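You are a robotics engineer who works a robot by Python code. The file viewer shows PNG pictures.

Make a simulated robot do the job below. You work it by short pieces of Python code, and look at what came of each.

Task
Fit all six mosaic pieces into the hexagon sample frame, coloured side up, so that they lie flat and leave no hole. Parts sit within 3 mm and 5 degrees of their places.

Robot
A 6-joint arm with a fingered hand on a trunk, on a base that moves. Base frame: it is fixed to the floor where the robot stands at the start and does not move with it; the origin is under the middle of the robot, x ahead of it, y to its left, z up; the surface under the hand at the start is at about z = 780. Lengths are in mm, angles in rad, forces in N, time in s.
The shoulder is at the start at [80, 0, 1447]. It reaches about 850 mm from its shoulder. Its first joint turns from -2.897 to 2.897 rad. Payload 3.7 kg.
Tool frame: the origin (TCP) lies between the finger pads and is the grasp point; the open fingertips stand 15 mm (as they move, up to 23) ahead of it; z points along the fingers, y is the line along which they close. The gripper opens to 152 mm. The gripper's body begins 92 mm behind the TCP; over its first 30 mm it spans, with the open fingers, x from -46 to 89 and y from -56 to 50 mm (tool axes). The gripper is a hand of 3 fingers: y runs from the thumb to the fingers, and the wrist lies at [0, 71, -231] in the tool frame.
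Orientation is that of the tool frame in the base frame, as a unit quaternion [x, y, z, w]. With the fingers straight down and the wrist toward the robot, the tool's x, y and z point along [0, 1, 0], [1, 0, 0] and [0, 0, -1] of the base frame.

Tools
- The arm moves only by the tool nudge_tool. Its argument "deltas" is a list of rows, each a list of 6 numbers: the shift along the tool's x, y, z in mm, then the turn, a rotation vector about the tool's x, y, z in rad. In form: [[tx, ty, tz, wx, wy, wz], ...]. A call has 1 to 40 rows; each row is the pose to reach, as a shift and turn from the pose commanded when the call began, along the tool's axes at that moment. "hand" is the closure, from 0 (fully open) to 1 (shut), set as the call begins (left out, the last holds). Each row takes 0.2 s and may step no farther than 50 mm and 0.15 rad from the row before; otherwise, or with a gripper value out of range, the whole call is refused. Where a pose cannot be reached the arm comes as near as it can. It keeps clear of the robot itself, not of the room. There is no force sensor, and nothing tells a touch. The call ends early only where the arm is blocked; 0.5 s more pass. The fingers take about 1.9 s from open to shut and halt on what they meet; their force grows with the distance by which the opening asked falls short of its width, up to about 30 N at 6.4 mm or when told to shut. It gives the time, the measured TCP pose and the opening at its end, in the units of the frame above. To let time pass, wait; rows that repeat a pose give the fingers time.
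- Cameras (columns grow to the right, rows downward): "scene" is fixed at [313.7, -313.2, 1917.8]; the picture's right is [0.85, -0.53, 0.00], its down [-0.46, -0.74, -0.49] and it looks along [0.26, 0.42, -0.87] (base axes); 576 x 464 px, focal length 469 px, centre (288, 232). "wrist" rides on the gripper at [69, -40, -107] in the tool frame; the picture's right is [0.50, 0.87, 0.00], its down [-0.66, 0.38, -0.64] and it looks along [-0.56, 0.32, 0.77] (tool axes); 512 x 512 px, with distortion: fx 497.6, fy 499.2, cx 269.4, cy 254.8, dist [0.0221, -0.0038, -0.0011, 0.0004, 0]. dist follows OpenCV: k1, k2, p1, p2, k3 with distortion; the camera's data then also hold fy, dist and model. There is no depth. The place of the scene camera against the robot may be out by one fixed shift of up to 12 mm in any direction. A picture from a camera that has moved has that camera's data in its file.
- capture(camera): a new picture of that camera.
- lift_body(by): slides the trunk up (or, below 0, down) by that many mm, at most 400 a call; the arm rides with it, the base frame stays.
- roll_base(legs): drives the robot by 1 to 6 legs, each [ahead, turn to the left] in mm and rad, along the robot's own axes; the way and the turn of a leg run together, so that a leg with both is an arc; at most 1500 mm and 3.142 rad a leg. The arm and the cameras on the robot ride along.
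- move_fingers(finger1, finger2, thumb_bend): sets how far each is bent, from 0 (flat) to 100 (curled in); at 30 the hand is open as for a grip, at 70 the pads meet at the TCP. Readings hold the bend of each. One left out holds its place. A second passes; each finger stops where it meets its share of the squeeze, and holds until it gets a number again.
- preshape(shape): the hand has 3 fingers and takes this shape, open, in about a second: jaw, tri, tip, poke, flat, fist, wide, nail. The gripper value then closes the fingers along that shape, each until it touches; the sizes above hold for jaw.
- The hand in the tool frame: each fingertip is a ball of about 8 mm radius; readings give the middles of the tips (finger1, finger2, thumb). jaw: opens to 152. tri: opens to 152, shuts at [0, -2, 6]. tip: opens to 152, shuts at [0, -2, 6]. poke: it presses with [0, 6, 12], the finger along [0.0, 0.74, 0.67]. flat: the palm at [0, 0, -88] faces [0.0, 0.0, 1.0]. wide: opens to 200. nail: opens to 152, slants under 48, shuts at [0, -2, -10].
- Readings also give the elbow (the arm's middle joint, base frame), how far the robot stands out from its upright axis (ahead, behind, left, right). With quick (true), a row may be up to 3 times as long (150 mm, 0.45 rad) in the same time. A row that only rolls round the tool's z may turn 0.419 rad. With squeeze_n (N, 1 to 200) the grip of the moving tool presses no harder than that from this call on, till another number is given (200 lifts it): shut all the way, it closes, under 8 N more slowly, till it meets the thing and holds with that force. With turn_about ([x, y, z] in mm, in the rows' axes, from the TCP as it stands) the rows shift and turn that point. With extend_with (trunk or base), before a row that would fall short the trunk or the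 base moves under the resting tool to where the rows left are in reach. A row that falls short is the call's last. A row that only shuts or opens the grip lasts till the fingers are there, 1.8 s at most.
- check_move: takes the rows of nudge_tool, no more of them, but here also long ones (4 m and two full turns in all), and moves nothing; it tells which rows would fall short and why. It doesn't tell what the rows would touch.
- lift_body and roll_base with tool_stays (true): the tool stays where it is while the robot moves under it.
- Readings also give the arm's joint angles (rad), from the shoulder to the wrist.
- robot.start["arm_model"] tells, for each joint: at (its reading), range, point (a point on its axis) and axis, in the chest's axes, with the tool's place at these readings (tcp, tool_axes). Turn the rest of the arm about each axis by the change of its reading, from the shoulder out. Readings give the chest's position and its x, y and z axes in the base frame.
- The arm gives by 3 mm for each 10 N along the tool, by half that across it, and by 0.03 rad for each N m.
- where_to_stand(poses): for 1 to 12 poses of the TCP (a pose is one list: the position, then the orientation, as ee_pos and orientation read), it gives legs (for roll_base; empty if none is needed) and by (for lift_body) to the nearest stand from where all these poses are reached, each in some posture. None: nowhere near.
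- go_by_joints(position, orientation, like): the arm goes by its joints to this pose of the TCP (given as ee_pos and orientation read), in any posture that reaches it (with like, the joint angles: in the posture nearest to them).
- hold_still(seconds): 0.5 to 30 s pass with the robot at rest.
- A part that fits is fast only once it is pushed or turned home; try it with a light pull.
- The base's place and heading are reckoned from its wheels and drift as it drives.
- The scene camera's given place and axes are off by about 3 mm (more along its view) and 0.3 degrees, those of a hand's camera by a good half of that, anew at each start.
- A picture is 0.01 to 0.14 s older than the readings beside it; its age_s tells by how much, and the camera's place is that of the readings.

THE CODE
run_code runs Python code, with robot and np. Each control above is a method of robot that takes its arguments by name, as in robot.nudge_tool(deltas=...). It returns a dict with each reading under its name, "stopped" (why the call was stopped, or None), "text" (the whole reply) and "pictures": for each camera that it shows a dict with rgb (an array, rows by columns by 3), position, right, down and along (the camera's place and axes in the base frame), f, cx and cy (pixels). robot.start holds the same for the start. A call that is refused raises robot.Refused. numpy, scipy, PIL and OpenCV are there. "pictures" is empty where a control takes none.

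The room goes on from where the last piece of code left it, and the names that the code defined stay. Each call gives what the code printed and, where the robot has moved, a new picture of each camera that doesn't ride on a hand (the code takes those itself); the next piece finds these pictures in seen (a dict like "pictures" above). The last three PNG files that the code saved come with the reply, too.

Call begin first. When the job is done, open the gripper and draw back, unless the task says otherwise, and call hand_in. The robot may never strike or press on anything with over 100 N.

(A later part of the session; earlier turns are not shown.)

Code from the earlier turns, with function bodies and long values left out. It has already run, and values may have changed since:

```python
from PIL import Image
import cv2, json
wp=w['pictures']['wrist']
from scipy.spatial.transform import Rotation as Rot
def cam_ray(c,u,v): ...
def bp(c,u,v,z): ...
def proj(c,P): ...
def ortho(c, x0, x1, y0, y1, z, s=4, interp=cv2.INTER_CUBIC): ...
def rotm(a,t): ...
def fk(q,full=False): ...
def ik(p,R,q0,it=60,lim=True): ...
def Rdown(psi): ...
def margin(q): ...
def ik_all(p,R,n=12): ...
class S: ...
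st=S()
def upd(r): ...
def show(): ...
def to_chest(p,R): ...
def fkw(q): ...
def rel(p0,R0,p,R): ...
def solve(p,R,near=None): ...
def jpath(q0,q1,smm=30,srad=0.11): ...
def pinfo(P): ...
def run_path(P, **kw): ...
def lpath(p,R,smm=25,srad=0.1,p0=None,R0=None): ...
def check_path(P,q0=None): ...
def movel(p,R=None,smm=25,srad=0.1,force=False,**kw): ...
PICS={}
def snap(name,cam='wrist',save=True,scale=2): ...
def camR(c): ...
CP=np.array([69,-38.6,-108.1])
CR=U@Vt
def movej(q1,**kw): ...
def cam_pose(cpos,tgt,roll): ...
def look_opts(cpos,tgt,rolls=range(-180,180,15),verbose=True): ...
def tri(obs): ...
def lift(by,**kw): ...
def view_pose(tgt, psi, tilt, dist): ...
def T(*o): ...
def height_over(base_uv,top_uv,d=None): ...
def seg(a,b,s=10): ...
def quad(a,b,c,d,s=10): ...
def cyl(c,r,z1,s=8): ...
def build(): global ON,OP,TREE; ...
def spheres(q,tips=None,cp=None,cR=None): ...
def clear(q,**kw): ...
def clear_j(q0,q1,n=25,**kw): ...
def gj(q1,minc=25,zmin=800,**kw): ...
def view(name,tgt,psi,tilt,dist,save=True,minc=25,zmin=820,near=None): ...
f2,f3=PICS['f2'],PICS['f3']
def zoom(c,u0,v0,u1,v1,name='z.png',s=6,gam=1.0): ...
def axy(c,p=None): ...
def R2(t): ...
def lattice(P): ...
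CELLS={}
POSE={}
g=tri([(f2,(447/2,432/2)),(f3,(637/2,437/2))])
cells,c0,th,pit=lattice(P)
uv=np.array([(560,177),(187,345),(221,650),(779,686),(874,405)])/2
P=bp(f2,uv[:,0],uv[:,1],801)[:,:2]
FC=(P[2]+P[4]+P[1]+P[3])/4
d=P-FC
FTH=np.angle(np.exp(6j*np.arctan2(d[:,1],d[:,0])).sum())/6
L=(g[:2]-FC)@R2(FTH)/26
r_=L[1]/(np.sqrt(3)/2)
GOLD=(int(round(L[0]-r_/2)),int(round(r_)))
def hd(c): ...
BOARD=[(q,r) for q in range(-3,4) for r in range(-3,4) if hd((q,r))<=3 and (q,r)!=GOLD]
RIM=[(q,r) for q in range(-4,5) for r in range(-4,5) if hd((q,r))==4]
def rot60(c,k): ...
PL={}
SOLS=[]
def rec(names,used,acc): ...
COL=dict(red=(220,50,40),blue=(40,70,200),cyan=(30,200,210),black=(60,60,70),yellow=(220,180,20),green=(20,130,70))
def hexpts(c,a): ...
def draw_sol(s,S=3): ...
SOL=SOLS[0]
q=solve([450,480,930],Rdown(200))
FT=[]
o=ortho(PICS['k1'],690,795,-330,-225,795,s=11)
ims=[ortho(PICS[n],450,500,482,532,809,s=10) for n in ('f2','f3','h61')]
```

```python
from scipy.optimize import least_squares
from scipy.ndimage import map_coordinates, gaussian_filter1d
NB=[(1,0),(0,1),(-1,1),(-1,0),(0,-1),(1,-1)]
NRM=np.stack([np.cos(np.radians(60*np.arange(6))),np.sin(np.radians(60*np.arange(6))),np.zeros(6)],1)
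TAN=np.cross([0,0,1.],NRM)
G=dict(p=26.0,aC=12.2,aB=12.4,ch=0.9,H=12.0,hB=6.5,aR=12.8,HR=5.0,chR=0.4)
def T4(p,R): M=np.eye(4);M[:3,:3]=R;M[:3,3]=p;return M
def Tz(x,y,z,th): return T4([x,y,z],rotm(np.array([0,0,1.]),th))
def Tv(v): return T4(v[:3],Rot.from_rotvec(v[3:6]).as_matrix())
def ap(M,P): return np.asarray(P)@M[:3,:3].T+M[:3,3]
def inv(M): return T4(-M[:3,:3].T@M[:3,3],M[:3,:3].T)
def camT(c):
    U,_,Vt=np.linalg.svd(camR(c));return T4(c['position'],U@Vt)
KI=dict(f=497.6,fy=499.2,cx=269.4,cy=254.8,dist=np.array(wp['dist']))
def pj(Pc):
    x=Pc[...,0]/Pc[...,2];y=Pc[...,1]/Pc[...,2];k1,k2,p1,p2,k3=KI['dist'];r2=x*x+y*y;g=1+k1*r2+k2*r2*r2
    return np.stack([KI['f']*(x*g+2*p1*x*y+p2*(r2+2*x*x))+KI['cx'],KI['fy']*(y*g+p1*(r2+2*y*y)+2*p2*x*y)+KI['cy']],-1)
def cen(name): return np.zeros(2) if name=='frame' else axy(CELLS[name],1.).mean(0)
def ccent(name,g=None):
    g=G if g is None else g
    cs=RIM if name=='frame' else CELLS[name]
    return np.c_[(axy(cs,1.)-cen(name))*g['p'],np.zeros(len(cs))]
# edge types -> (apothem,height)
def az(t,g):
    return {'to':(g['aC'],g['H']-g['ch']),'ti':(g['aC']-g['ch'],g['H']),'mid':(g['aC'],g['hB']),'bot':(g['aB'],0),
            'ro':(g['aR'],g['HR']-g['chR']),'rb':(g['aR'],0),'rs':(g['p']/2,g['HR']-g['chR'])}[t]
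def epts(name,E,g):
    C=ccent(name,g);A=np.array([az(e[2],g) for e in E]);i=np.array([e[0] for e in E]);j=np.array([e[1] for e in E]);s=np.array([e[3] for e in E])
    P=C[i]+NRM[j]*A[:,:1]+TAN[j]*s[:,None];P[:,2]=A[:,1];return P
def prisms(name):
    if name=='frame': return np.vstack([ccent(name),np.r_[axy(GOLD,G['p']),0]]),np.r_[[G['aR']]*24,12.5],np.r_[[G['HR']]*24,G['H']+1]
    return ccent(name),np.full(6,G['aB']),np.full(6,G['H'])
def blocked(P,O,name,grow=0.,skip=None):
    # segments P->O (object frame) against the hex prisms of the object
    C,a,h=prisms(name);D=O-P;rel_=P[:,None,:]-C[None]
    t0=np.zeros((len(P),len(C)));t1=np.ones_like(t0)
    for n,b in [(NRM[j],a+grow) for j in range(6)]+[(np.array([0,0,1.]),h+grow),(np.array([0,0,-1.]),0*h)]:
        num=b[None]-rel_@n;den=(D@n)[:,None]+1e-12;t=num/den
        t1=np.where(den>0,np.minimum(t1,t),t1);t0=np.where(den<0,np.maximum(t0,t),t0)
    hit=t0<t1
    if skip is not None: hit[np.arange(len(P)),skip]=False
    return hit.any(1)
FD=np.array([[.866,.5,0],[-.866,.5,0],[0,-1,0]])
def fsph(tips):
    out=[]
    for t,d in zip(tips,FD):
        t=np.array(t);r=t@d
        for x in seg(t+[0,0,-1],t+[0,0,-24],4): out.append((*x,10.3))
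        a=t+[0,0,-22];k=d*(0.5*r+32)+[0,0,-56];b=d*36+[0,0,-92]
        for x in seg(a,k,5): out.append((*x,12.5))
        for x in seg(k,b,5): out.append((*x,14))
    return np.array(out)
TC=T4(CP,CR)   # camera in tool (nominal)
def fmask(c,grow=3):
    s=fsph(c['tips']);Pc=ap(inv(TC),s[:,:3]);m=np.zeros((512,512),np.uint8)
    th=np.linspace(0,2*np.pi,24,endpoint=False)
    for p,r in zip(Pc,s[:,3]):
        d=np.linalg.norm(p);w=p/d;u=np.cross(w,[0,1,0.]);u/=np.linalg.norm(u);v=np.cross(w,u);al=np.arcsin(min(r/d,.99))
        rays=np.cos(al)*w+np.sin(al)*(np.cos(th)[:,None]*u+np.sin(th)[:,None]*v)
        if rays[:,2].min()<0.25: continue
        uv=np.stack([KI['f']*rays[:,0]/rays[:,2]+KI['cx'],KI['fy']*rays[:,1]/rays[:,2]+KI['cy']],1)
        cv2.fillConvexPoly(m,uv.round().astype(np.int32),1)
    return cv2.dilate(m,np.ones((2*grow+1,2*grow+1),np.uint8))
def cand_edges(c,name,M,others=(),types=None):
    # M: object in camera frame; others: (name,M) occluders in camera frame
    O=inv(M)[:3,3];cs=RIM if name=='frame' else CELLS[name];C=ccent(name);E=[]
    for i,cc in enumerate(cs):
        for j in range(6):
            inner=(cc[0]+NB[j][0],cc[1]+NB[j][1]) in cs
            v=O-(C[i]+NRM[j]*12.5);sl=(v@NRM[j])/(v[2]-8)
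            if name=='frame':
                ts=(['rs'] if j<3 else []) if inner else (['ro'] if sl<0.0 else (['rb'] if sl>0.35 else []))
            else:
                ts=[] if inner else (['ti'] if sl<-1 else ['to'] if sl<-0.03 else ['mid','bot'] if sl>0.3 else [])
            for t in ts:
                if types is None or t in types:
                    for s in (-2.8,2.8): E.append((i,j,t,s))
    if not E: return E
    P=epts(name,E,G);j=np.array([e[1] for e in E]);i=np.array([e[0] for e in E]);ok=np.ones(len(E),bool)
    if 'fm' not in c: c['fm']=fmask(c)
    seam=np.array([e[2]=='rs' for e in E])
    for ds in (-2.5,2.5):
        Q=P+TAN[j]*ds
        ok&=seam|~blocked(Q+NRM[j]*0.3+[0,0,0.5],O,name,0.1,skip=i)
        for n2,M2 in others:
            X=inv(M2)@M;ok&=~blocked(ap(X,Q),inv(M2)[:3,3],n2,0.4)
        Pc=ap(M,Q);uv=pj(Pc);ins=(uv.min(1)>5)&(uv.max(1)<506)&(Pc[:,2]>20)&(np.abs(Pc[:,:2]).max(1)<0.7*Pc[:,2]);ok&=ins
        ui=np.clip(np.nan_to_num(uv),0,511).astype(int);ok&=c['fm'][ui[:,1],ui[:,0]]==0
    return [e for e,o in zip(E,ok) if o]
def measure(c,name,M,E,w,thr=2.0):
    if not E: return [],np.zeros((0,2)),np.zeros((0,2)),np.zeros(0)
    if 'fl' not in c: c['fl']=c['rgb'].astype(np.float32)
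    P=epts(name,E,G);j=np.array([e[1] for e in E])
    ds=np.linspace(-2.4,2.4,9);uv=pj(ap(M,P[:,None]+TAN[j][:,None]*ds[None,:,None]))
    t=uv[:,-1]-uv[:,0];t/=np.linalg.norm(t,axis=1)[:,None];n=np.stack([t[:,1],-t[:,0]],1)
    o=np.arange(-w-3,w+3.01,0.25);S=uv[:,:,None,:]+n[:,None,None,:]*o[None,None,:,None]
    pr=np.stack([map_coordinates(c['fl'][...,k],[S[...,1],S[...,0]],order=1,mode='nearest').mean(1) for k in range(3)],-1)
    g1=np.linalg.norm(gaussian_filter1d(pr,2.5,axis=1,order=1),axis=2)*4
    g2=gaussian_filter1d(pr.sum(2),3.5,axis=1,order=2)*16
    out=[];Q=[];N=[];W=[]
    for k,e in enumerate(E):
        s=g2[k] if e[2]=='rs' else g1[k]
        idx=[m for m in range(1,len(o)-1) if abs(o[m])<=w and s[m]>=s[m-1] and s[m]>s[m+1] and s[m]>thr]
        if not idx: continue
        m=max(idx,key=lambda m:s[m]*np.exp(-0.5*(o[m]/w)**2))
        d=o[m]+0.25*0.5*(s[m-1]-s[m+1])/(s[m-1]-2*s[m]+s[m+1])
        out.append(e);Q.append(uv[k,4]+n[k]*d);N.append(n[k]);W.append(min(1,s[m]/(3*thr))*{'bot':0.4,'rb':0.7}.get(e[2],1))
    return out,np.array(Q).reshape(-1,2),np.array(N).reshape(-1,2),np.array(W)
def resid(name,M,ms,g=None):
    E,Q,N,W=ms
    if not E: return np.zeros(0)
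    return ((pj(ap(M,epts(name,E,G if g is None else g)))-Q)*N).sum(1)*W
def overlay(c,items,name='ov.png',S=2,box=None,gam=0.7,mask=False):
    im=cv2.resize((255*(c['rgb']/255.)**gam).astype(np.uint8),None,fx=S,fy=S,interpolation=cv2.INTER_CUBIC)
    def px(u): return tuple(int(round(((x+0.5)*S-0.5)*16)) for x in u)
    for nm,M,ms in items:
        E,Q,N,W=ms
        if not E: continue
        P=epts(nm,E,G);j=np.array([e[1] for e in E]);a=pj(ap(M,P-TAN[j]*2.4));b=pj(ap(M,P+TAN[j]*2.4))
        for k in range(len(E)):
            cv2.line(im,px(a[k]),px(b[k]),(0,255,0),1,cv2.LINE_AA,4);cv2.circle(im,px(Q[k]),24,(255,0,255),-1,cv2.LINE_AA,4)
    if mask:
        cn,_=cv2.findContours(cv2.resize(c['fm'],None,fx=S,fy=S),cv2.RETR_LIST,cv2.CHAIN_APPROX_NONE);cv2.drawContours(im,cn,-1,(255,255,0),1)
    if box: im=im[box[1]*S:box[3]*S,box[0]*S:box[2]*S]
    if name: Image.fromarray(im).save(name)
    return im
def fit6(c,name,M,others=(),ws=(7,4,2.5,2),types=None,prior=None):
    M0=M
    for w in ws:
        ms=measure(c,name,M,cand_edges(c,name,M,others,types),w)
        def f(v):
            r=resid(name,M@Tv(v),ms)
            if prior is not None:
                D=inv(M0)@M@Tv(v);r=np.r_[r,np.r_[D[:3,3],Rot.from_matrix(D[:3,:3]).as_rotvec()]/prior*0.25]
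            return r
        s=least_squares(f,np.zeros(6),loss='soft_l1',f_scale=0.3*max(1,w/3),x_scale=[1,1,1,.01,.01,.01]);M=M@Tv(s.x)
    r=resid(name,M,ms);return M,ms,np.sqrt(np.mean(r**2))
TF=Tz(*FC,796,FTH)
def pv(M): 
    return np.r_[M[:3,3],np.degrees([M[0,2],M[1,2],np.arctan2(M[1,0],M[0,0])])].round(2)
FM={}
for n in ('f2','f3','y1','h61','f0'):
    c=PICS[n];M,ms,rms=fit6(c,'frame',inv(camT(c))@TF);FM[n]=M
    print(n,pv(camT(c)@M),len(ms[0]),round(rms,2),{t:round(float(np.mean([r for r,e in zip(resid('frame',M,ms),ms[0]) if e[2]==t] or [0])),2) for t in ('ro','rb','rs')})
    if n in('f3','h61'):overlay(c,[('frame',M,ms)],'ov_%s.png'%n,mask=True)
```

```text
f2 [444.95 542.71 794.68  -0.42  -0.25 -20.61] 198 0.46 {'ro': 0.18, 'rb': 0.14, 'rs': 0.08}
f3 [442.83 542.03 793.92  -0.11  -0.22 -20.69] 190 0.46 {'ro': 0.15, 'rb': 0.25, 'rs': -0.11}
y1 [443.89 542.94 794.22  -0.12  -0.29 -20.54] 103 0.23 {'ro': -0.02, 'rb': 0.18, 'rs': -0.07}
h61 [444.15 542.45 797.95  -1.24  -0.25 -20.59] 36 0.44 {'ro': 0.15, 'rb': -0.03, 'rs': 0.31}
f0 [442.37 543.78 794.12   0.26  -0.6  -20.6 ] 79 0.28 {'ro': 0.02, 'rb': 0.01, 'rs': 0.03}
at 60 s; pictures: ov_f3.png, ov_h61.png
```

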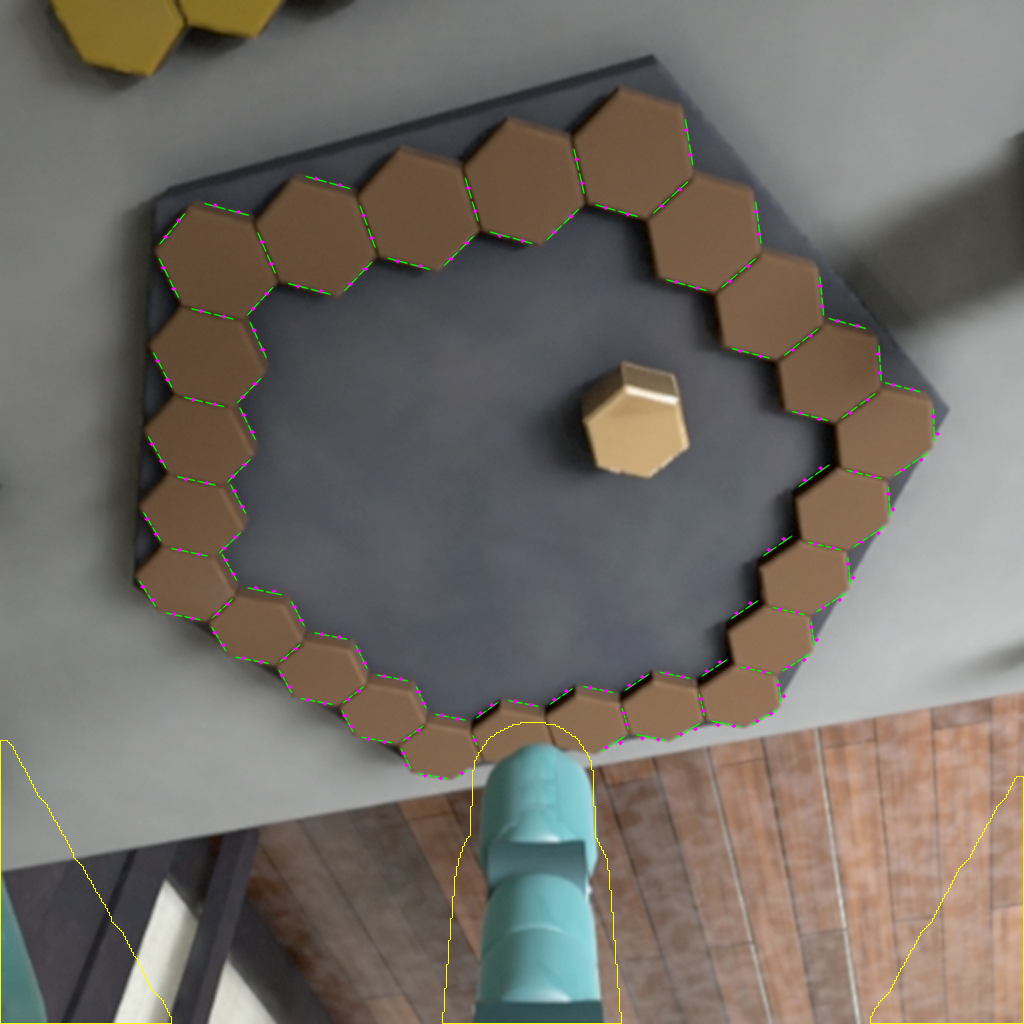

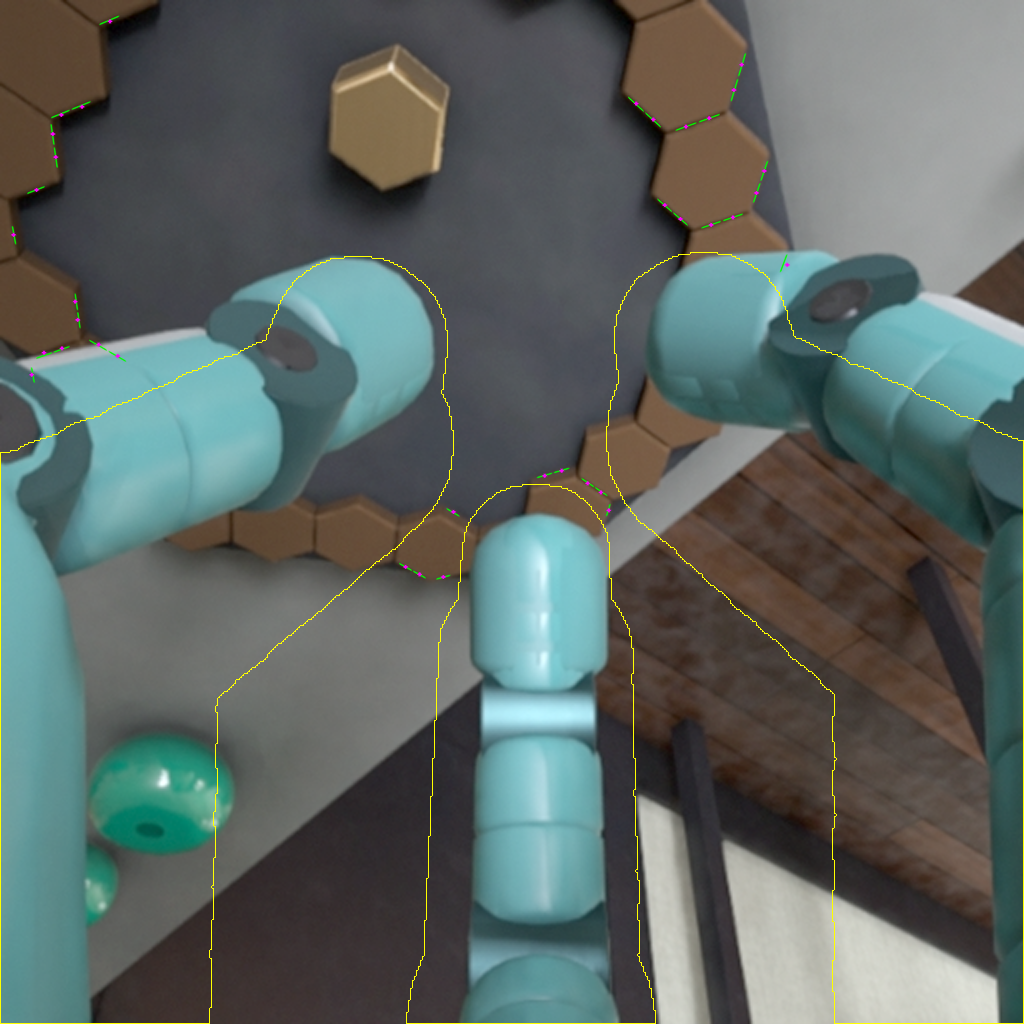

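```python
def ray_tool(u,v):
    c=dict(KI,right=CR[:,0],down=CR[:,1],along=CR[:,2]);return cam_ray(c,u/2,v/2)
for nm,(u,v),x in (('61 distal cap',(287,349),9.7),('61 mid cap',(3,420),10.5),('50 distal cap',(122,283),9.7),('61 tip inner',(433,345),0),('61 tip end',(340,258),0),('50 tip inner',(283,280),0),('50 tip end',(185,178),0),('61 outer',(232,298),3),('61 mid outer',(110,340),3),('61 mid inner',(160,542),0),('61 prox inner',(85,800),0)):
    d=ray_tool(u,v);t=(x-CP[0])/d[0];print(nm,(CP+t*d).round(1))
```

```text
61 distal cap [  9.7 -34.4 -18.7]
61 mid cap [ 10.5 -52.1 -45.2]
50 distal cap [  9.7 -50.7 -20.3]
61 tip inner [  0.  -15.7  12.1]
61 tip end [  0.  -31.2  22.6]
50 tip inner [  0.  -37.1  10.2]
50 tip end [  0.  -53.5  23.1]
61 outer [  3.  -41.6  -3.7]
61 mid outer [  3.  -50.1 -20.5]
61 mid inner [  0.  -38.1 -41.2]
61 prox inner [  0.  -35.8 -67.1]
at 60 s; pictures: none, as the robot has not moved
```

```python
def fjoints(t,d):
    t=np.array(t,float);r=t@d;dj=d*(r+9-(r-25.4)*0.22)+[0,0,t[2]-25.5];mj=d*(52+(r-25.4)*0.5)+[0,0,-45-min(6,(r-25.4)*0.18)];return t,dj,mj,d*38+[0,0,-92]
def fsph(tips):
    out=[]
    for t,d in zip(tips,FD):
        t,dj,mj,b=fjoints(t,d)
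        for x,r in zip(seg(t,dj,3),np.linspace(9.0,11,len(seg(t,dj,3)))): out.append((*x,r))
        for x in seg(t+(dj-t)*0.25,dj,4): out.append((*x,10.8))
        out.append((*dj,13))
        for x in seg(dj,mj,5): out.append((*x,11.5))
        for x in seg(mj,b,5): out.append((*x,14))
    return np.array(out)
for c in PICS.values(): c.pop('fm',None)
def piece_T(n,z=783): return Tz(POSE[n][0],POSE[n][1],z,POSE[n][2])
VIEWS=[(n,'frame','frame') for n in ('f2','f3','y1','h61','h50','f0')]+[('k2','black','black'),('k3','black','black'),('k1','black','black0'),('k2','cyan','cyan'),('k3','cyan','cyan'),('w2','red','red'),('w2','blue','blue'),('w1','red','red0'),('y1','yellow','yellow')]
WP={'frame':Tz(444,542.5,794.3,FTH),'black0':Tz(736.5,-275,783,POSE['black'][2]),'red0':piece_T('red')}
for n in CELLS: WP[n]=piece_T(n)
FM={};ims=[]
for v,nm,key in VIEWS:
    c=PICS[v];M,ms,rms=fit6(c,nm,inv(camT(c))@WP[key],ws=(9,6,4,2.5,2),prior=np.array([5,5,3,.01,.01,.1]));FM[v,key]=(M,ms)
    r=resid(nm,M,ms)
    print(v,key,pv(camT(c)@M),len(ms[0]),round(rms,2),{t:round(float(np.mean([x for x,e in zip(r,ms[0]) if e[2]==t])),2) for t in set(e[2] for e in ms[0])})
overlay(PICS['k3'],[('black',*FM['k3','black']),('cyan',*FM['k3','cyan'])],'ov1.png',4,(0,160,250,460))
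overlay(PICS['w2'],[('red',*FM['w2','red']),('blue',*FM['w2','blue'])],'ov2.png',4,(210,100,510,310))
overlay(PICS['h61'],[('frame',*FM['h61','frame'])],'ov3.png',mask=True);
```

```text
f2 frame [444.95 542.71 794.68  -0.42  -0.24 -20.61] 199 0.46 {'rb': 0.14, 'rs': 0.08, 'ro': 0.18}
f3 frame [442.82 542.02 793.92  -0.1   -0.22 -20.69] 192 0.47 {'rb': 0.26, 'rs': -0.11, 'ro': 0.15}
y1 frame [443.9  542.93 794.24  -0.11  -0.29 -20.54] 103 0.23 {'rb': 0.18, 'rs': -0.07, 'ro': -0.02}
h61 frame [444.18 542.49 797.9   -1.     0.19 -20.42] 55 0.51 {'rb': -0.07, 'rs': 0.14, 'ro': 0.12}
h50 frame [444.32 542.41 797.73  -0.44   0.53 -20.31] 103 0.56 {'rb': 0.08, 'rs': 0.06, 'ro': 0.29}
f0 frame [442.42 543.74 794.26   0.23  -0.58 -20.6 ] 79 0.28 {'rb': 0.01, 'rs': 0.03, 'ro': 0.02}
k2 black [ 786.83 -290.26  784.09   -0.58    0.35  -17.04] 45 0.67 {'mid': 0.52, 'to': 0.41, 'ti': 0.43, 'bot': -0.05}
k3 black [ 787.87 -290.18  784.15    0.02   -0.02  -17.08] 48 0.73 {'mid': 0.61, 'to': 0.4, 'ti': 0.42, 'bot': 0.06}
k1 black0 [ 739.33 -274.82  782.05   -0.9    -1.04  -20.19] 36 0.51 {'to': 0.04}
k2 cyan [ 887.26 -232.08  784.11    4.7    -1.78  -21.02] 32 0.77 {'mid': -0.31, 'to': 0.13, 'ti': -0.37, 'bot': -0.32}
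k3 cyan [ 900.77 -218.23  773.68   -0.35   -0.92  -21.09] 35 0.89 {'mid': -0.31, 'to': -0.86, 'ti': -0.17, 'bot': -0.12}
w2 red [876.02 -73.36 781.24   1.6   -0.34 -20.11] 50 0.74 {'mid': -0.62, 'to': -0.16, 'bot': 0.07}
w2 blue [822.08  73.63 774.77   1.98   1.23 -19.88] 48 0.62 {'mid': -0.23, 'to': -0.15, 'ti': -0.58, 'bot': -0.55}
w1 red0 [896.27 -65.2  769.02   0.1   -0.62 -19.61] 56 0.78 {'mid': -0.6, 'to': 0.21, 'ti': -0.72, 'bot': -0.26}
y1 yellow [594.36 589.53 777.48  -1.27  -0.89 -17.68] 30 0.48 {'mid': -0.42, 'to': -0.13, 'bot': -0.22}
at 60 s; pictures: ov1.png, ov2.png, ov3.png
```

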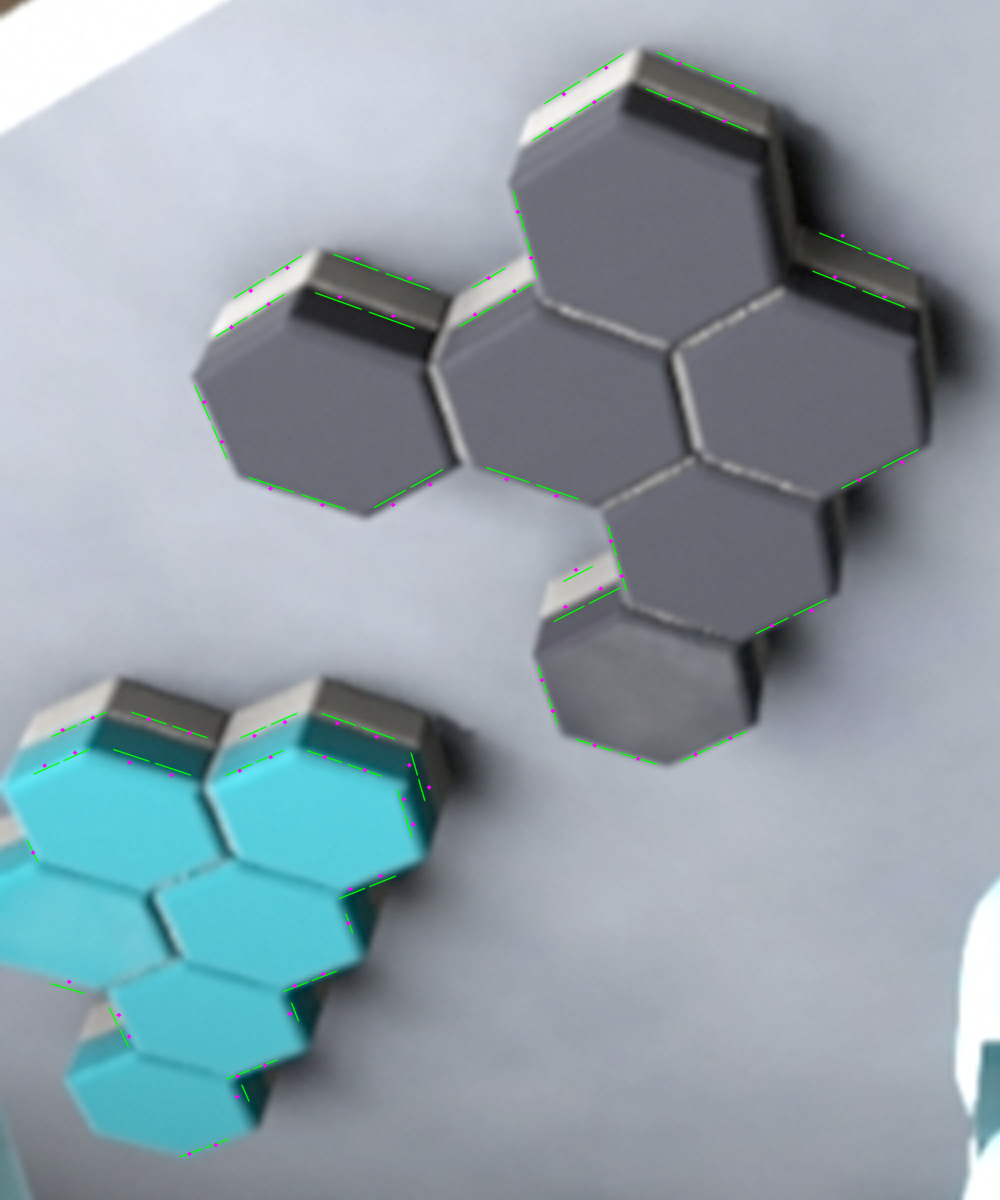

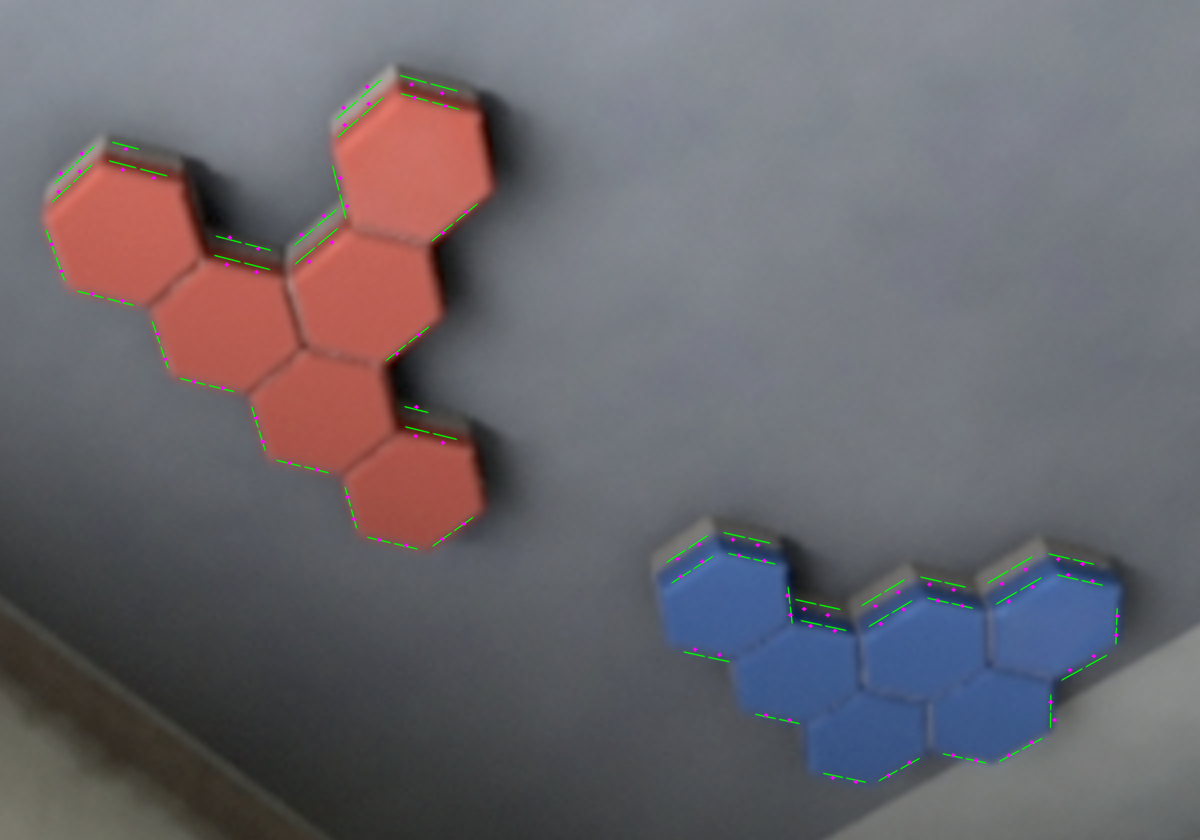

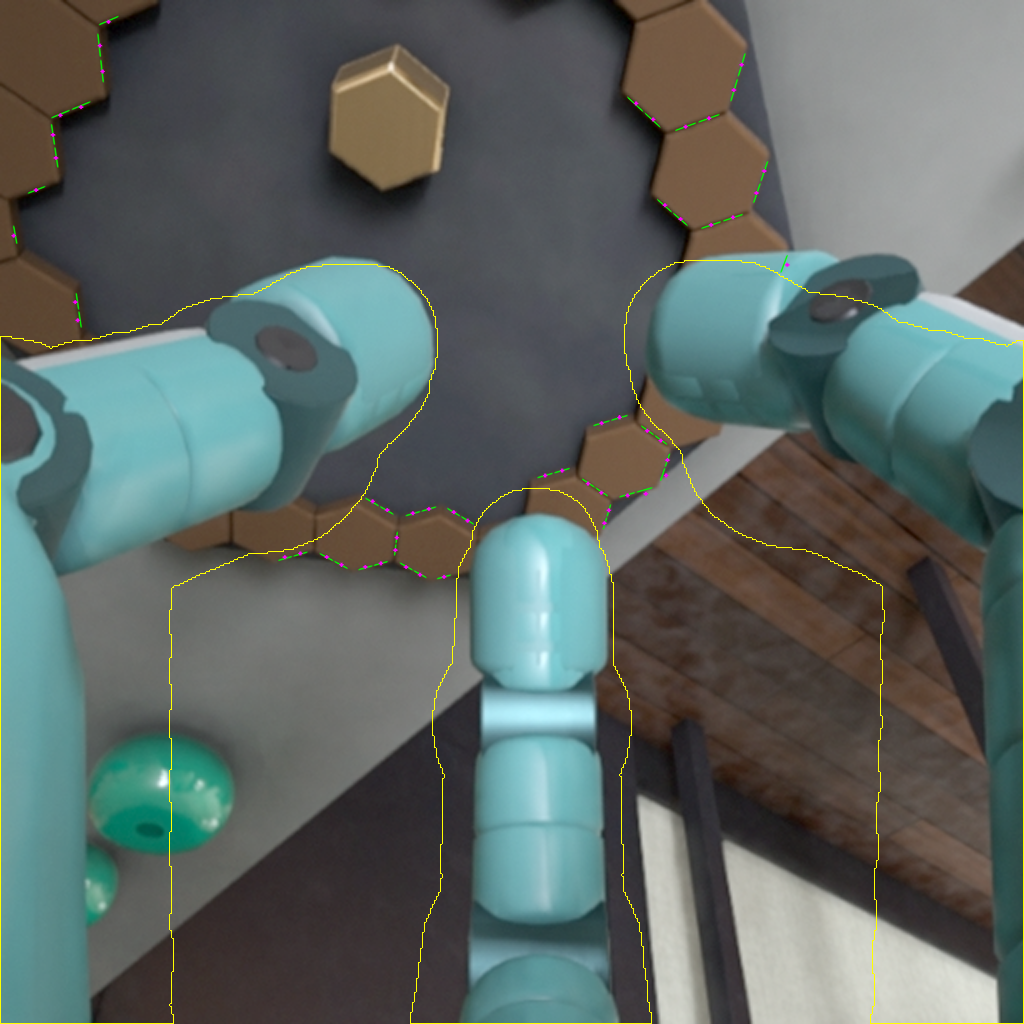

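```python
for n,c in PICS.items():
    X=inv(T4(c['p'],c['R']))@camT(c);print(n,X[:3,3].round(1),Rot.from_matrix(CR.T@X[:3,:3]).as_rotvec().round(4))
CH=dict(red=[1,-.5,-.5],cyan=[-1,.5,.5],blue=[-.5,-.5,1],yellow=[.5,.5,-1],green=[-.7,1,-.3],frame=[1,0,-1])
def measure(c,name,M,E,w,thr=2.0):
    if not E: return [],np.zeros((0,2)),np.zeros((0,2)),np.zeros(0)
    if 'fl' not in c: c['fl']=c['rgb'].astype(np.float32)
    P=epts(name,E,G);j=np.array([e[1] for e in E])
    ds=np.linspace(-2.4,2.4,9);uv=pj(ap(M,P[:,None]+TAN[j][:,None]*ds[None,:,None]))
    t=uv[:,-1]-uv[:,0];t/=np.linalg.norm(t,axis=1)[:,None];n=-np.stack([t[:,1],-t[:,0]],1)
    o=np.arange(-w-3,w+3.01,0.25);S=uv[:,:,None,:]+n[:,None,None,:]*o[None,None,:,None]
    pr=np.stack([map_coordinates(c['fl'][...,k],[S[...,1],S[...,0]],order=1,mode='nearest').mean(1) for k in range(3)],-1)
    D=lambda a:gaussian_filter1d(a,2.5,axis=1,order=1)*4
    g1=np.linalg.norm(D(pr),axis=2);gl=D(pr.mean(2))
    g2=gaussian_filter1d(pr.sum(2),3.5,axis=1,order=2)*16
    if name!='black':
        ch=pr@np.array(CH[name]);gc=-D(ch);gn=-D(ch/(pr.mean(2)+12))*40
    out=[];Q=[];N=[];W=[]
    for k,e in enumerate(E):
        ty=e[2]
        if ty=='rs': s=g2[k]
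        elif ty=='bot': s=g1[k]
        elif name=='black': s=gl[k] if ty=='mid' else g1[k]
        elif ty=='mid': s=gn[k]
        else: s=gc[k]
        idx=[m for m in range(1,len(o)-1) if abs(o[m])<=w and s[m]>=s[m-1] and s[m]>s[m+1] and s[m]>thr]
        if not idx: continue
        m=max(idx,key=lambda m:s[m]*np.exp(-0.5*(o[m]/w)**2))
        d=o[m]+0.25*0.5*(s[m-1]-s[m+1])/(s[m-1]-2*s[m]+s[m+1])
        out.append(e);Q.append(uv[k,4]+n[k]*d);N.append(n[k]);W.append(min(1,s[m]/(3*thr))*{'bot':0.4,'rb':0.6,'mid':0.6}.get(ty,1))
    return out,np.array(Q).reshape(-1,2),np.array(N).reshape(-1,2),np.array(W)
def fit6(c,name,M,others=(),ws=(7,4,2.5,2),types=None,prior=None):
    M0=M
    for w in ws:
        ty=types
        if w>3 and name!='frame': ty=[t for t in ('to','ti','mid') if types is None or t in types]
        ms=measure(c,name,M,cand_edges(c,name,M,others,ty),w)
        def f(v):
            r=resid(name,M@Tv(v),ms)
            if prior is not None:
                D=inv(M0)@M@Tv(v);r=np.r_[r,np.r_[D[:3,3],Rot.from_matrix(D[:3,:3]).as_rotvec()]/prior*0.25]
            return r
        def loss(z):
            rho=np.stack([2*(np.sqrt(1+z)-1),(1+z)**-.5,-.5*(1+z)**-1.5])
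            if prior is not None: rho[0,-6:]=z[-6:];rho[1,-6:]=1;rho[2,-6:]=0
            return rho
        s=least_squares(f,np.zeros(6),loss=loss,f_scale=0.3*max(1,w/3),x_scale=[1,1,1,.01,.01,.01]);M=M@Tv(s.x)
    r=resid(name,M,ms);return M,ms,np.sqrt(np.mean(r**2)) if len(r) else 9
def allfits():
  for v,nm,key in VIEWS:
    c=PICS[v];M,ms,rms=fit6(c,nm,inv(camT(c))@WP[key],ws=(9,6,4,2.5,2),prior=np.array([5,5,1,.005,.005,.1]));FM[v,key]=(M,ms)
    r=resid(nm,M,ms)
    print(v,key,pv(camT(c)@M),len(ms[0]),round(rms,2),{t:round(float(np.mean([x for x,e in zip(r,ms[0]) if e[2]==t])),2) for t in sorted(set(e[2] for e in ms[0]))})
allfits()
```

```text
w1 [  69.   -38.3 -108. ] [-0.001 -0.001  0.001]
u1 [  68.3  -39.2 -107.9] [-0.001 -0.     0.002]
u2 [  68.4  -40.6 -106.5] [-0.004 -0.     0.   ]
w2 [  68.   -40.2 -106.5] [-0.001 -0.002  0.   ]
k1 [  68.9  -41.8 -108.2] [-0.002 -0.001 -0.002]
k2 [  68.4  -39.8 -107.2] [-0.002  0.    -0.001]
k3 [  69.3  -38.2 -106.8] [-0.001 -0.002 -0.003]
f0 [  71.2  -39.7 -108. ] [-0.005 -0.002 -0.   ]
f2 [  69.3  -41.  -106.6] [-0.002 -0.003 -0.001]
f3 [  71.3  -40.4 -106.3] [0.    0.    0.004]
y1 [  69.4  -40.5 -107.1] [-0.    -0.    -0.001]
h50 [  69.3  -40.1 -106.1] [-0.003 -0.001  0.001]
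h61 [  69.3  -40.1 -106.1] [-0.003 -0.001  0.001]
f2 frame [444.89 542.81 794.73  -0.35  -0.12 -20.58] 198 0.26 {'rb': -0.14, 'ro': -0.18, 'rs': -0.04}
f3 frame [442.75 542.15 793.87  -0.22  -0.34 -20.74] 180 0.24 {'rb': -0.14, 'ro': -0.04, 'rs': 0.14}
y1 frame [444.34 542.6  794.9   -0.29  -0.09 -20.53] 104 0.23 {'rb': -0.23, 'ro': -0.13, 'rs': 0.17}
h61 frame [443.18 542.93 795.33  -0.15  -0.47 -20.68] 57 0.2 {'rb': -0.12, 'ro': -0.12, 'rs': -0.08}
h50 frame [443.24 542.91 795.41  -0.13  -0.42 -20.69] 104 0.22 {'rb': -0.21, 'ro': -0.14, 'rs': -0.04}
f0 frame [442.74 543.45 795.38   0.2   -0.32 -20.53] 79 0.19 {'rb': -0.02, 'ro': -0.12, 'rs': 0.04}
k2 black [ 787.48 -290.4   783.66   -0.48    0.03  -16.87] 45 0.54 {'bot': -0.04, 'mid': -0.5, 'ti': -0.29, 'to': -0.32}
k3 black [ 787.92 -290.11  784.14   -0.02    0.03  -17.06] 48 0.59 {'bot': -0.13, 'mid': -0.46, 'ti': -0.31, 'to': -0.33}
k1 black0 [ 739.3  -274.9   782.07   -0.25   -0.19  -20.26] 34 0.5 {'to': 0.0}
k2 cyan [ 884.17 -232.68  783.61   -0.53    0.63  -21.  ] 31 0.38 {'bot': -0.15, 'mid': -0.38, 'ti': -0.16, 'to': 0.09}
k3 cyan [ 883.02 -234.02  785.91    0.17    0.06  -20.88] 36 0.33 {'bot': -0.08, 'mid': -0.21, 'ti': -0.04, 'to': -0.32}
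w2 red [874.52 -75.48 784.68  -0.01   0.09 -20.56] 51 0.28 {'bot': -0.13, 'mid': -0.2, 'to': -0.17}
w2 blue [820.66  62.33 784.45  -0.6   -0.18 -20.56] 48 0.29 {'bot': -0.18, 'mid': -0.18, 'ti': -0.23, 'to': -0.17}
w1 red0 [872.44 -75.15 785.38  -0.61   0.28 -20.97] 52 0.35 {'bot': -0.1, 'mid': -0.38, 'ti': -0.13, 'to': -0.27}
y1 yellow [596.12 583.1  785.08   0.09   0.27 -17.57] 34 0.32 {'bot': -0.18, 'mid': -0.37, 'to': -0.15}
at 60 s; pictures: none, as the robot has not moved
```

```python
CP=np.array([69.28,-40.,-107.]);TC=T4(CP,CR)
for c in PICS.values(): c.pop('fm',None)
def fitdims(keys,views):
    K=[(v,nm,key) for v,nm,key in views]
    def f(x):
        g=dict(G);g.update({k:x[i] for i,k in enumerate(keys)});r=[]
        for i,(v,nm,key) in enumerate(K):
            d=x[len(keys)+6*i:len(keys)+6*i+6];M=FM[v,key][0]@Tv(d);r.append(resid(nm,M,FM[v,key][1],g))
            W=camT(PICS[v])@M;r.append(0.25*W[:2,2]/0.005)
        return np.concatenate(r)
    x0=np.r_[[G[k] for k in keys],np.zeros(6*len(K))]
    s=least_squares(f,x0,loss='soft_l1',f_scale=0.3,x_scale=np.r_[np.ones(len(keys)),np.tile([1,1,1,.01,.01,.01],len(K))])
    C=np.linalg.pinv(s.jac.T@s.jac)*0.25**2
    print({k:(round(s.x[i],2),round(np.sqrt(C[i,i]),2)) for i,k in enumerate(keys)});return {k:s.x[i] for i,k in enumerate(keys)}
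G.update(fitdims(['aR','HR'],[v for v in VIEWS if v[1]=='frame']))
G.update(fitdims(['aC','H','hB'],[v for v in VIEWS if v[1]!='frame']))
G['aB']=G['aC']+0.25
allfits()
G.update(fitdims(['aR','HR'],[v for v in VIEWS if v[1]=='frame']))
fitdims(['aC','H','hB','aB','ch'],[v for v in VIEWS if v[1]!='frame'])
print(G)
overlay(PICS['k3'],[('black',*FM['k3','black']),('cyan',*FM['k3','cyan'])],'ov1.png',4,(0,160,250,460));
```

```text
{'aR': (np.float64(12.91), np.float64(0.01)), 'HR': (np.float64(5.14), np.float64(0.06))}
{'aC': (np.float64(12.3), np.float64(0.05)), 'H': (np.float64(13.65), np.float64(0.13)), 'hB': (np.float64(6.67), np.float64(0.12))}
f2 frame [444.89 542.88 794.45  -0.33  -0.15 -20.58] 201 0.2 {'rb': 0.05, 'ro': -0.05, 'rs': -0.04}
f3 frame [442.72 542.21 793.59  -0.17  -0.33 -20.74] 181 0.24 {'rb': 0.04, 'ro': 0.05, 'rs': 0.23}
y1 frame [444.15 542.78 794.43  -0.27  -0.15 -20.54] 104 0.17 {'rb': -0.06, 'ro': -0.01, 'rs': 0.18}
h61 frame [443.3  542.9  795.3   -0.17  -0.49 -20.68] 58 0.22 {'rb': -0.01, 'ro': -0.04, 'rs': 0.03}
h50 frame [443.33 542.89 795.34  -0.14  -0.4  -20.67] 103 0.16 {'rb': -0.02, 'ro': -0.03, 'rs': 0.02}
f0 frame [442.6  543.64 794.83   0.21  -0.45 -20.55] 79 0.16 {'rb': 0.12, 'ro': -0.03, 'rs': 0.05}
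k2 black [ 789.42 -290.44  780.78    0.03    0.23  -17.02] 44 0.29 {'bot': 0.2, 'mid': -0.06, 'ti': 0.05, 'to': -0.14}
k3 black [ 789.11 -288.41  780.83   -0.08    0.21  -17.13] 45 0.22 {'bot': 0.13, 'mid': -0.16, 'ti': 0.01, 'to': 0.01}
k1 black0 [ 739.35 -274.85  779.8    -0.28   -0.18  -20.22] 34 0.53 {'to': 0.07}
k2 cyan [ 886.96 -232.12  780.85    0.3     0.28  -20.87] 29 0.13 {'bot': -0.09, 'mid': 0.02, 'ti': 0.01, 'to': 0.06}
k3 cyan [ 886.86 -230.53  781.58    0.07    0.28  -20.58] 34 0.14 {'bot': 0.04, 'mid': 0.02, 'ti': 0.07, 'to': -0.01}
w2 red [875.05 -74.42 781.54   0.24   0.24 -20.58] 52 0.17 {'bot': -0.02, 'mid': 0.09, 'to': 0.0}
w2 blue [820.98  64.63 780.91  -0.12   0.41 -20.6 ] 48 0.18 {'bot': -0.01, 'mid': 0.07, 'ti': 0.04, 'to': 0.04}
w1 red0 [875.05 -74.15 782.08   0.08   0.25 -20.7 ] 51 0.16 {'bot': 0.06, 'mid': 0.04, 'ti': 0.03, 'to': -0.01}
y1 yellow [595.7  584.64 781.58  -0.07   0.15 -17.54] 35 0.12 {'bot': 0.04, 'mid': -0.02, 'to': 0.0}
{'aR': (np.float64(12.91), np.float64(0.01)), 'HR': (np.float64(5.15), np.float64(0.06))}
{'aC': (np.float64(12.25), np.float64(0.05)), 'H': (np.float64(13.41), np.float64(0.33)), 'hB': (np.float64(6.68), np.float64(0.26)), 'aB': (np.float64(12.41), np.float64(0.17)), 'ch': (np.float64(0.43), np.float64(0.27))}
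{'p': 26.0, 'aC': np.float64(12.302436125276865), 'aB': np.float64(12.552436125276865), 'ch': 0.9, 'H': np.float64(13.65444532148673), 'hB': np.float64(6.6692709988576455), 'aR': np.float64(12.905772362608152), 'HR': np.float64(5.149185031525945), 'chR': 0.4}
at 60 s; pictures: ov1.png
```

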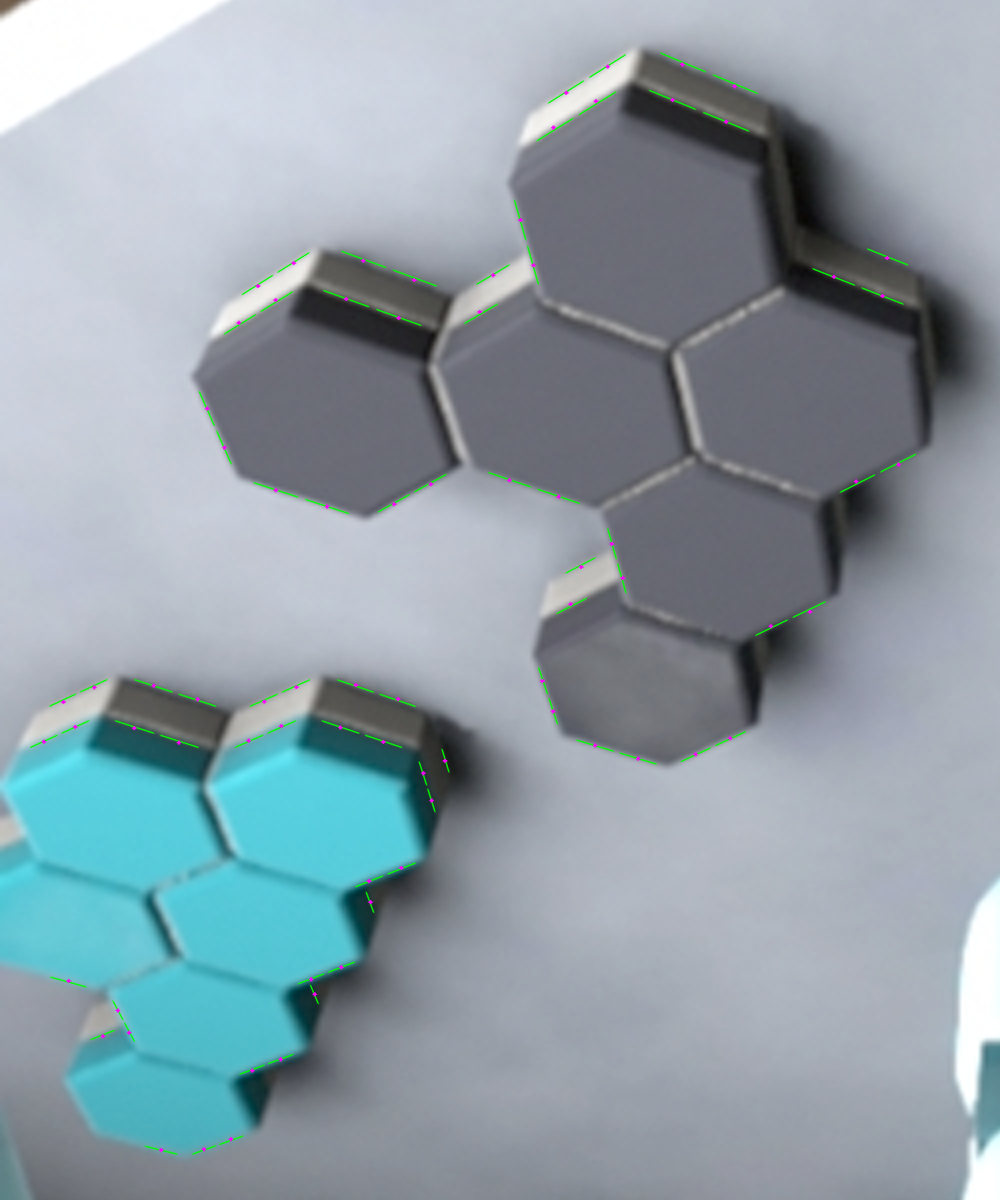

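```python
G.update(aC=12.3,aB=12.5,H=13.65,hB=6.7,aR=12.91,HR=5.15)
ZT=781.0
TF=Tz(443.4,542.8,794.6,np.radians(-20.62))
POSE.update(black=np.array([789.2,-289.4,np.radians(-17.1)]),cyan=np.array([886.9,-231.3,np.radians(-20.7)]),red=np.array([875,-74.3,np.radians(-20.6)]),blue=np.array([821,64.6,np.radians(-20.6)]),yellow=np.array([595.7,584.6,np.radians(-17.5)]))
def slotT(n):
    k,t=SOL[n];c=axy(t).mean(0);return Tz(c[0],c[1],0,np.radians(60*k))
for n in SOL: assert np.abs(ap(slotT(n),ccent(n))[:,:2]-axy(SOL[n][1])).max()<1e-6
def hexdist(P,C,a):
    # distance from points P(n,2) to hexagons with centres C(m,2); returns (n,m), and nearest-point vectors
    V=hexpts([0,0],a);d=P[:,None,:]-C[None,:,:2];best=np.full(d.shape[:2],1e9);vec=np.zeros_like(d)
    for i in range(6):
        A,B=V[i],V[(i+1)%6];t=np.clip(((d-A)@(B-A))/((B-A)@(B-A)),0,1);w=d-(A+t[...,None]*(B-A));n=np.linalg.norm(w,axis=2);m=n<best;best[m]=n[m];vec[m]=w[m]
    ins=(d@NRM[:,:2].T).max(2)<a;best[ins]=0
    return best,vec
def contact(n,c,ang,rb=8.3):
    d=np.array([np.cos(ang),np.sin(ang)]);rr=np.arange(75,0,-0.1);D,V=hexdist(c+rr[:,None]*d,ccent(n),12.35)
    k=np.argmax(D.min(1)<rb)
    if D[k].min()>=rb: return None
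    a=[np.degrees(np.arctan2(d[0]*v[1]-d[1]*v[0],d@v)) for v,x in zip(V[k],D[k]) if x<rb+0.3]
    return rr[k],min(a),max(a)
OWN={c:n for n,(k,t) in SOL.items() for c in t};OWN[GOLD]='gold'
for c in RIM: OWN[c]='rim'
def under(n,P,rb=7.5):
    W=ap(slotT(n),np.r_[P,0])[:2];cs=list(OWN);D,_=hexdist(W[None],axy(cs),12.4)
    return sorted(set(OWN[c] for c,x in zip(cs,D[0]) if x<rb and OWN[c]!=n))
GR={}
for n in CELLS:
    C=ccent(n)[:,:2];pts=[c for c in C]+[v for c in C for v in hexpts(c,13.)];U=[]
    for p_ in pts:
        if not any(np.linalg.norm(p_-u)<1 for u in U):U.append(p_)
    GR[n]=[];print(n)
    for c in U:
        if np.linalg.norm(c)>24: continue
        for a0 in (30,90,0,60):
            ct=[contact(n,c,np.radians(a0+120*i)) for i in range(3)]
            if any(x is None for x in ct): continue
            kind=''.join('N' if x[1]<-15 and x[2]>15 else 'F' if abs(x[1])<3 and abs(x[2])<3 and a0%60==0 else 'V' if abs(x[1])<3 and abs(x[2])<3 else '?' for x in ct)
            if '?' in kind or kind.count('V')>1: continue
            tips=[c+x[0]*np.array([np.cos(np.radians(a0+120*i)),np.sin(np.radians(a0+120*i))]) for i,x in enumerate(ct)]
            GR[n].append(dict(c=c,a0=a0,r=[x[0] for x in ct],kind=kind))
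            print('  ',len(GR[n])-1,c.round(1),a0,kind,np.round([x[0] for x in ct],1),[under(n,t) for t in tips])
```

```text
red
   0 [15.2 -3.8] 60 FFF [20.6 46.6 46.6] [['rim'], ['yellow'], ['rim']]
   1 [ 2.2 18.8] 0 FFF [20.6 46.6 72.6] [['rim'], ['rim'], ['black']]
   2 [ 2.2 18.8] 60 FFF [20.6 20.6 72.6] [['rim'], ['yellow'], ['rim']]
   3 [2.2 3.8] 30 NNN [23.8 23.8 23.8] [['rim'], ['yellow'], ['black']]
   4 [2.2 3.8] 0 FFF [33.6 59.6 59.6] [['rim'], ['blue', 'rim'], ['black']]
   5 [2.2 3.8] 60 FFF [33.6 33.6 59.6] [['rim'], ['yellow'], ['black', 'rim']]
   6 [-10.8 -18.8] 0 FFF [59.6 33.6 33.6] [['rim'], ['yellow'], ['black']]
blue
   0 [19.5 -3.8] 0 FFF [20.6 46.6 20.6] [['rim'], ['rim'], ['gold']]
   1 [19.5 -3.8] 60 FFF [20.6 72.6 46.6] [['rim'], ['cyan'], ['red']]
   2 [ 6.5 18.8] 0 FFF [20.6 20.6 46.6] [['rim'], ['rim'], ['yellow']]
   3 [ 6.5 18.8] 60 FFF [20.6 46.6 72.6] [['rim'], ['cyan'], ['red']]
   4 [-6.5 -3.8] 30 NNV [38.8 38.8 22.5] [['rim'], ['cyan'], ['gold', 'yellow']]
   5 [-6.5 -3.8] 0 FFF [46.6 46.6 20.6] [['rim'], ['rim'], ['yellow']]
   6 [6.5 3.8] 30 NVN [23.8 52.5 23.8] [['rim'], ['cyan', 'rim'], ['gold']]
   7 [6.5 3.8] 60 FFF [33.6 59.6 59.6] [['rim'], ['cyan'], ['red', 'yellow']]
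   8 [  6.5 -11.3] 30 VNN [37.5 53.8  8.8] [['rim'], ['cyan'], ['gold']]
   9 [-19.5   3.8] 30 VNN [52.5 23.8 23.8] [['rim'], ['cyan'], ['yellow']]
   10 [-19.5   3.8] 0 FFF [59.6 33.6 33.6] [['rim'], ['cyan', 'rim'], ['yellow']]
   11 [-19.5 -11.3] 30 NVN [53.8 37.5  8.8] [['rim'], ['cyan'], ['yellow']]
   12 [ -6.5 -18.8] 0 FFF [59.6 59.6  7.6] [['rim'], ['cyan', 'rim'], ['gold', 'yellow']]
cyan
   0 [ 2.2 18.8] 0 FFF [20.6 20.6 72.6] [['green'], ['yellow'], ['rim']]
   1 [ 2.2 18.8] 60 FFF [46.6 20.6 46.6] [['green'], ['yellow'], ['rim']]
   2 [-10.8  -3.8] 30 NVN [38.8 22.5 38.8] [['green'], ['blue', 'yellow'], ['rim']]
   3 [-10.8  -3.8] 0 FFF [46.6 20.6 46.6] [['rim'], ['yellow'], ['rim']]
   4 [-10.8  -3.8] 60 FFF [72.6 20.6 46.6] [['green'], ['blue'], ['rim']]
   5 [15.2 -3.8] 0 FFF [20.6 46.6 46.6] [['rim'], ['yellow'], ['rim']]
   6 [2.2 3.8] 30 NNV [23.8 23.8 52.5] [['green'], ['yellow'], ['rim']]
   7 [2.2 3.8] 0 FFF [33.6 33.6 59.6] [['green', 'rim'], ['yellow'], ['rim']]
   8 [-10.8 -18.8] 30 VNN [52.5 23.8 23.8] [['green', 'rim'], ['blue'], ['rim']]
black
   0 [ 4.3 -7.5] 0 FFF [46.6 46.6 46.6] [['yellow'], ['rim'], ['red']]
   1 [-21.7  -7.5] 0 FFF [72.6 20.6 20.6] [['yellow'], ['rim'], ['red']]
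   2 [-21.7  -7.5] 60 FFF [72.6 20.6 46.6] [['rim'], ['rim'], ['red']]
   3 [-8.7 15. ] 60 FFF [46.6 20.6 46.6] [['rim'], ['rim'], ['red']]
   4 [17.3 -0. ] 0 FFF [33.6 59.6 59.6] [['green', 'yellow'], ['rim'], ['red']]
   5 [ 17.3 -15. ] 30 VNN [37.5 53.8  8.8] [['green', 'yellow'], ['rim'], ['red']]
   6 [-8.7 -0. ] 30 NNV [23.8 23.8 52.5] [['green'], ['rim'], ['red']]
   7 [ 4.3 22.5] 60 FFF [33.6 33.6 59.6] [['green', 'rim'], ['rim'], ['red', 'yellow']]
yellow
   0 [  2.2 -18.8] 0 FFF [20.6 72.6 20.6] [['gold'], ['cyan'], ['red']]
   1 [  2.2 -18.8] 60 FFF [46.6 20.6 46.6] [['blue'], ['red'], ['red']]
   2 [-10.8   3.8] 90 NVN [38.8 22.5 38.8] [['cyan'], ['black', 'red'], ['gold']]
   3 [-10.8   3.8] 0 FFF [46.6 46.6 20.6] [['blue'], ['cyan'], ['red']]
   4 [-10.8   3.8] 60 FFF [46.6 20.6 72.6] [['cyan'], ['black'], ['red']]
   5 [15.2  3.8] 0 FFF [20.6 46.6 46.6] [['blue'], ['cyan'], ['red']]
   6 [ 2.2 -3.8] 90 VNN [52.5 23.8 23.8] [['cyan'], ['red'], ['gold']]
   7 [ 2.2 -3.8] 0 FFF [33.6 59.6 33.6] [['blue', 'gold'], ['cyan'], ['red']]
   8 [-10.8  18.8] 90 NNV [23.8 23.8 52.5] [['cyan'], ['black'], ['blue', 'gold']]
green
   0 [10.8 11.3] 0 FFF [46.6 20.6 46.6] [['black'], ['yellow'], ['rim']]
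   1 [10.8 11.3] 60 FFF [20.6 72.6 46.6] [['black'], ['rim'], ['rim']]
   2 [ -2.2 -11.3] 60 FFF [46.6 46.6 20.6] [['black'], ['rim'], ['rim']]
   3 [-2.2 18.8] 0 FFF [59.6  7.6 59.6] [['black'], ['cyan', 'yellow'], ['rim']]
at 60 s; pictures: none, as the robot has not moved
```

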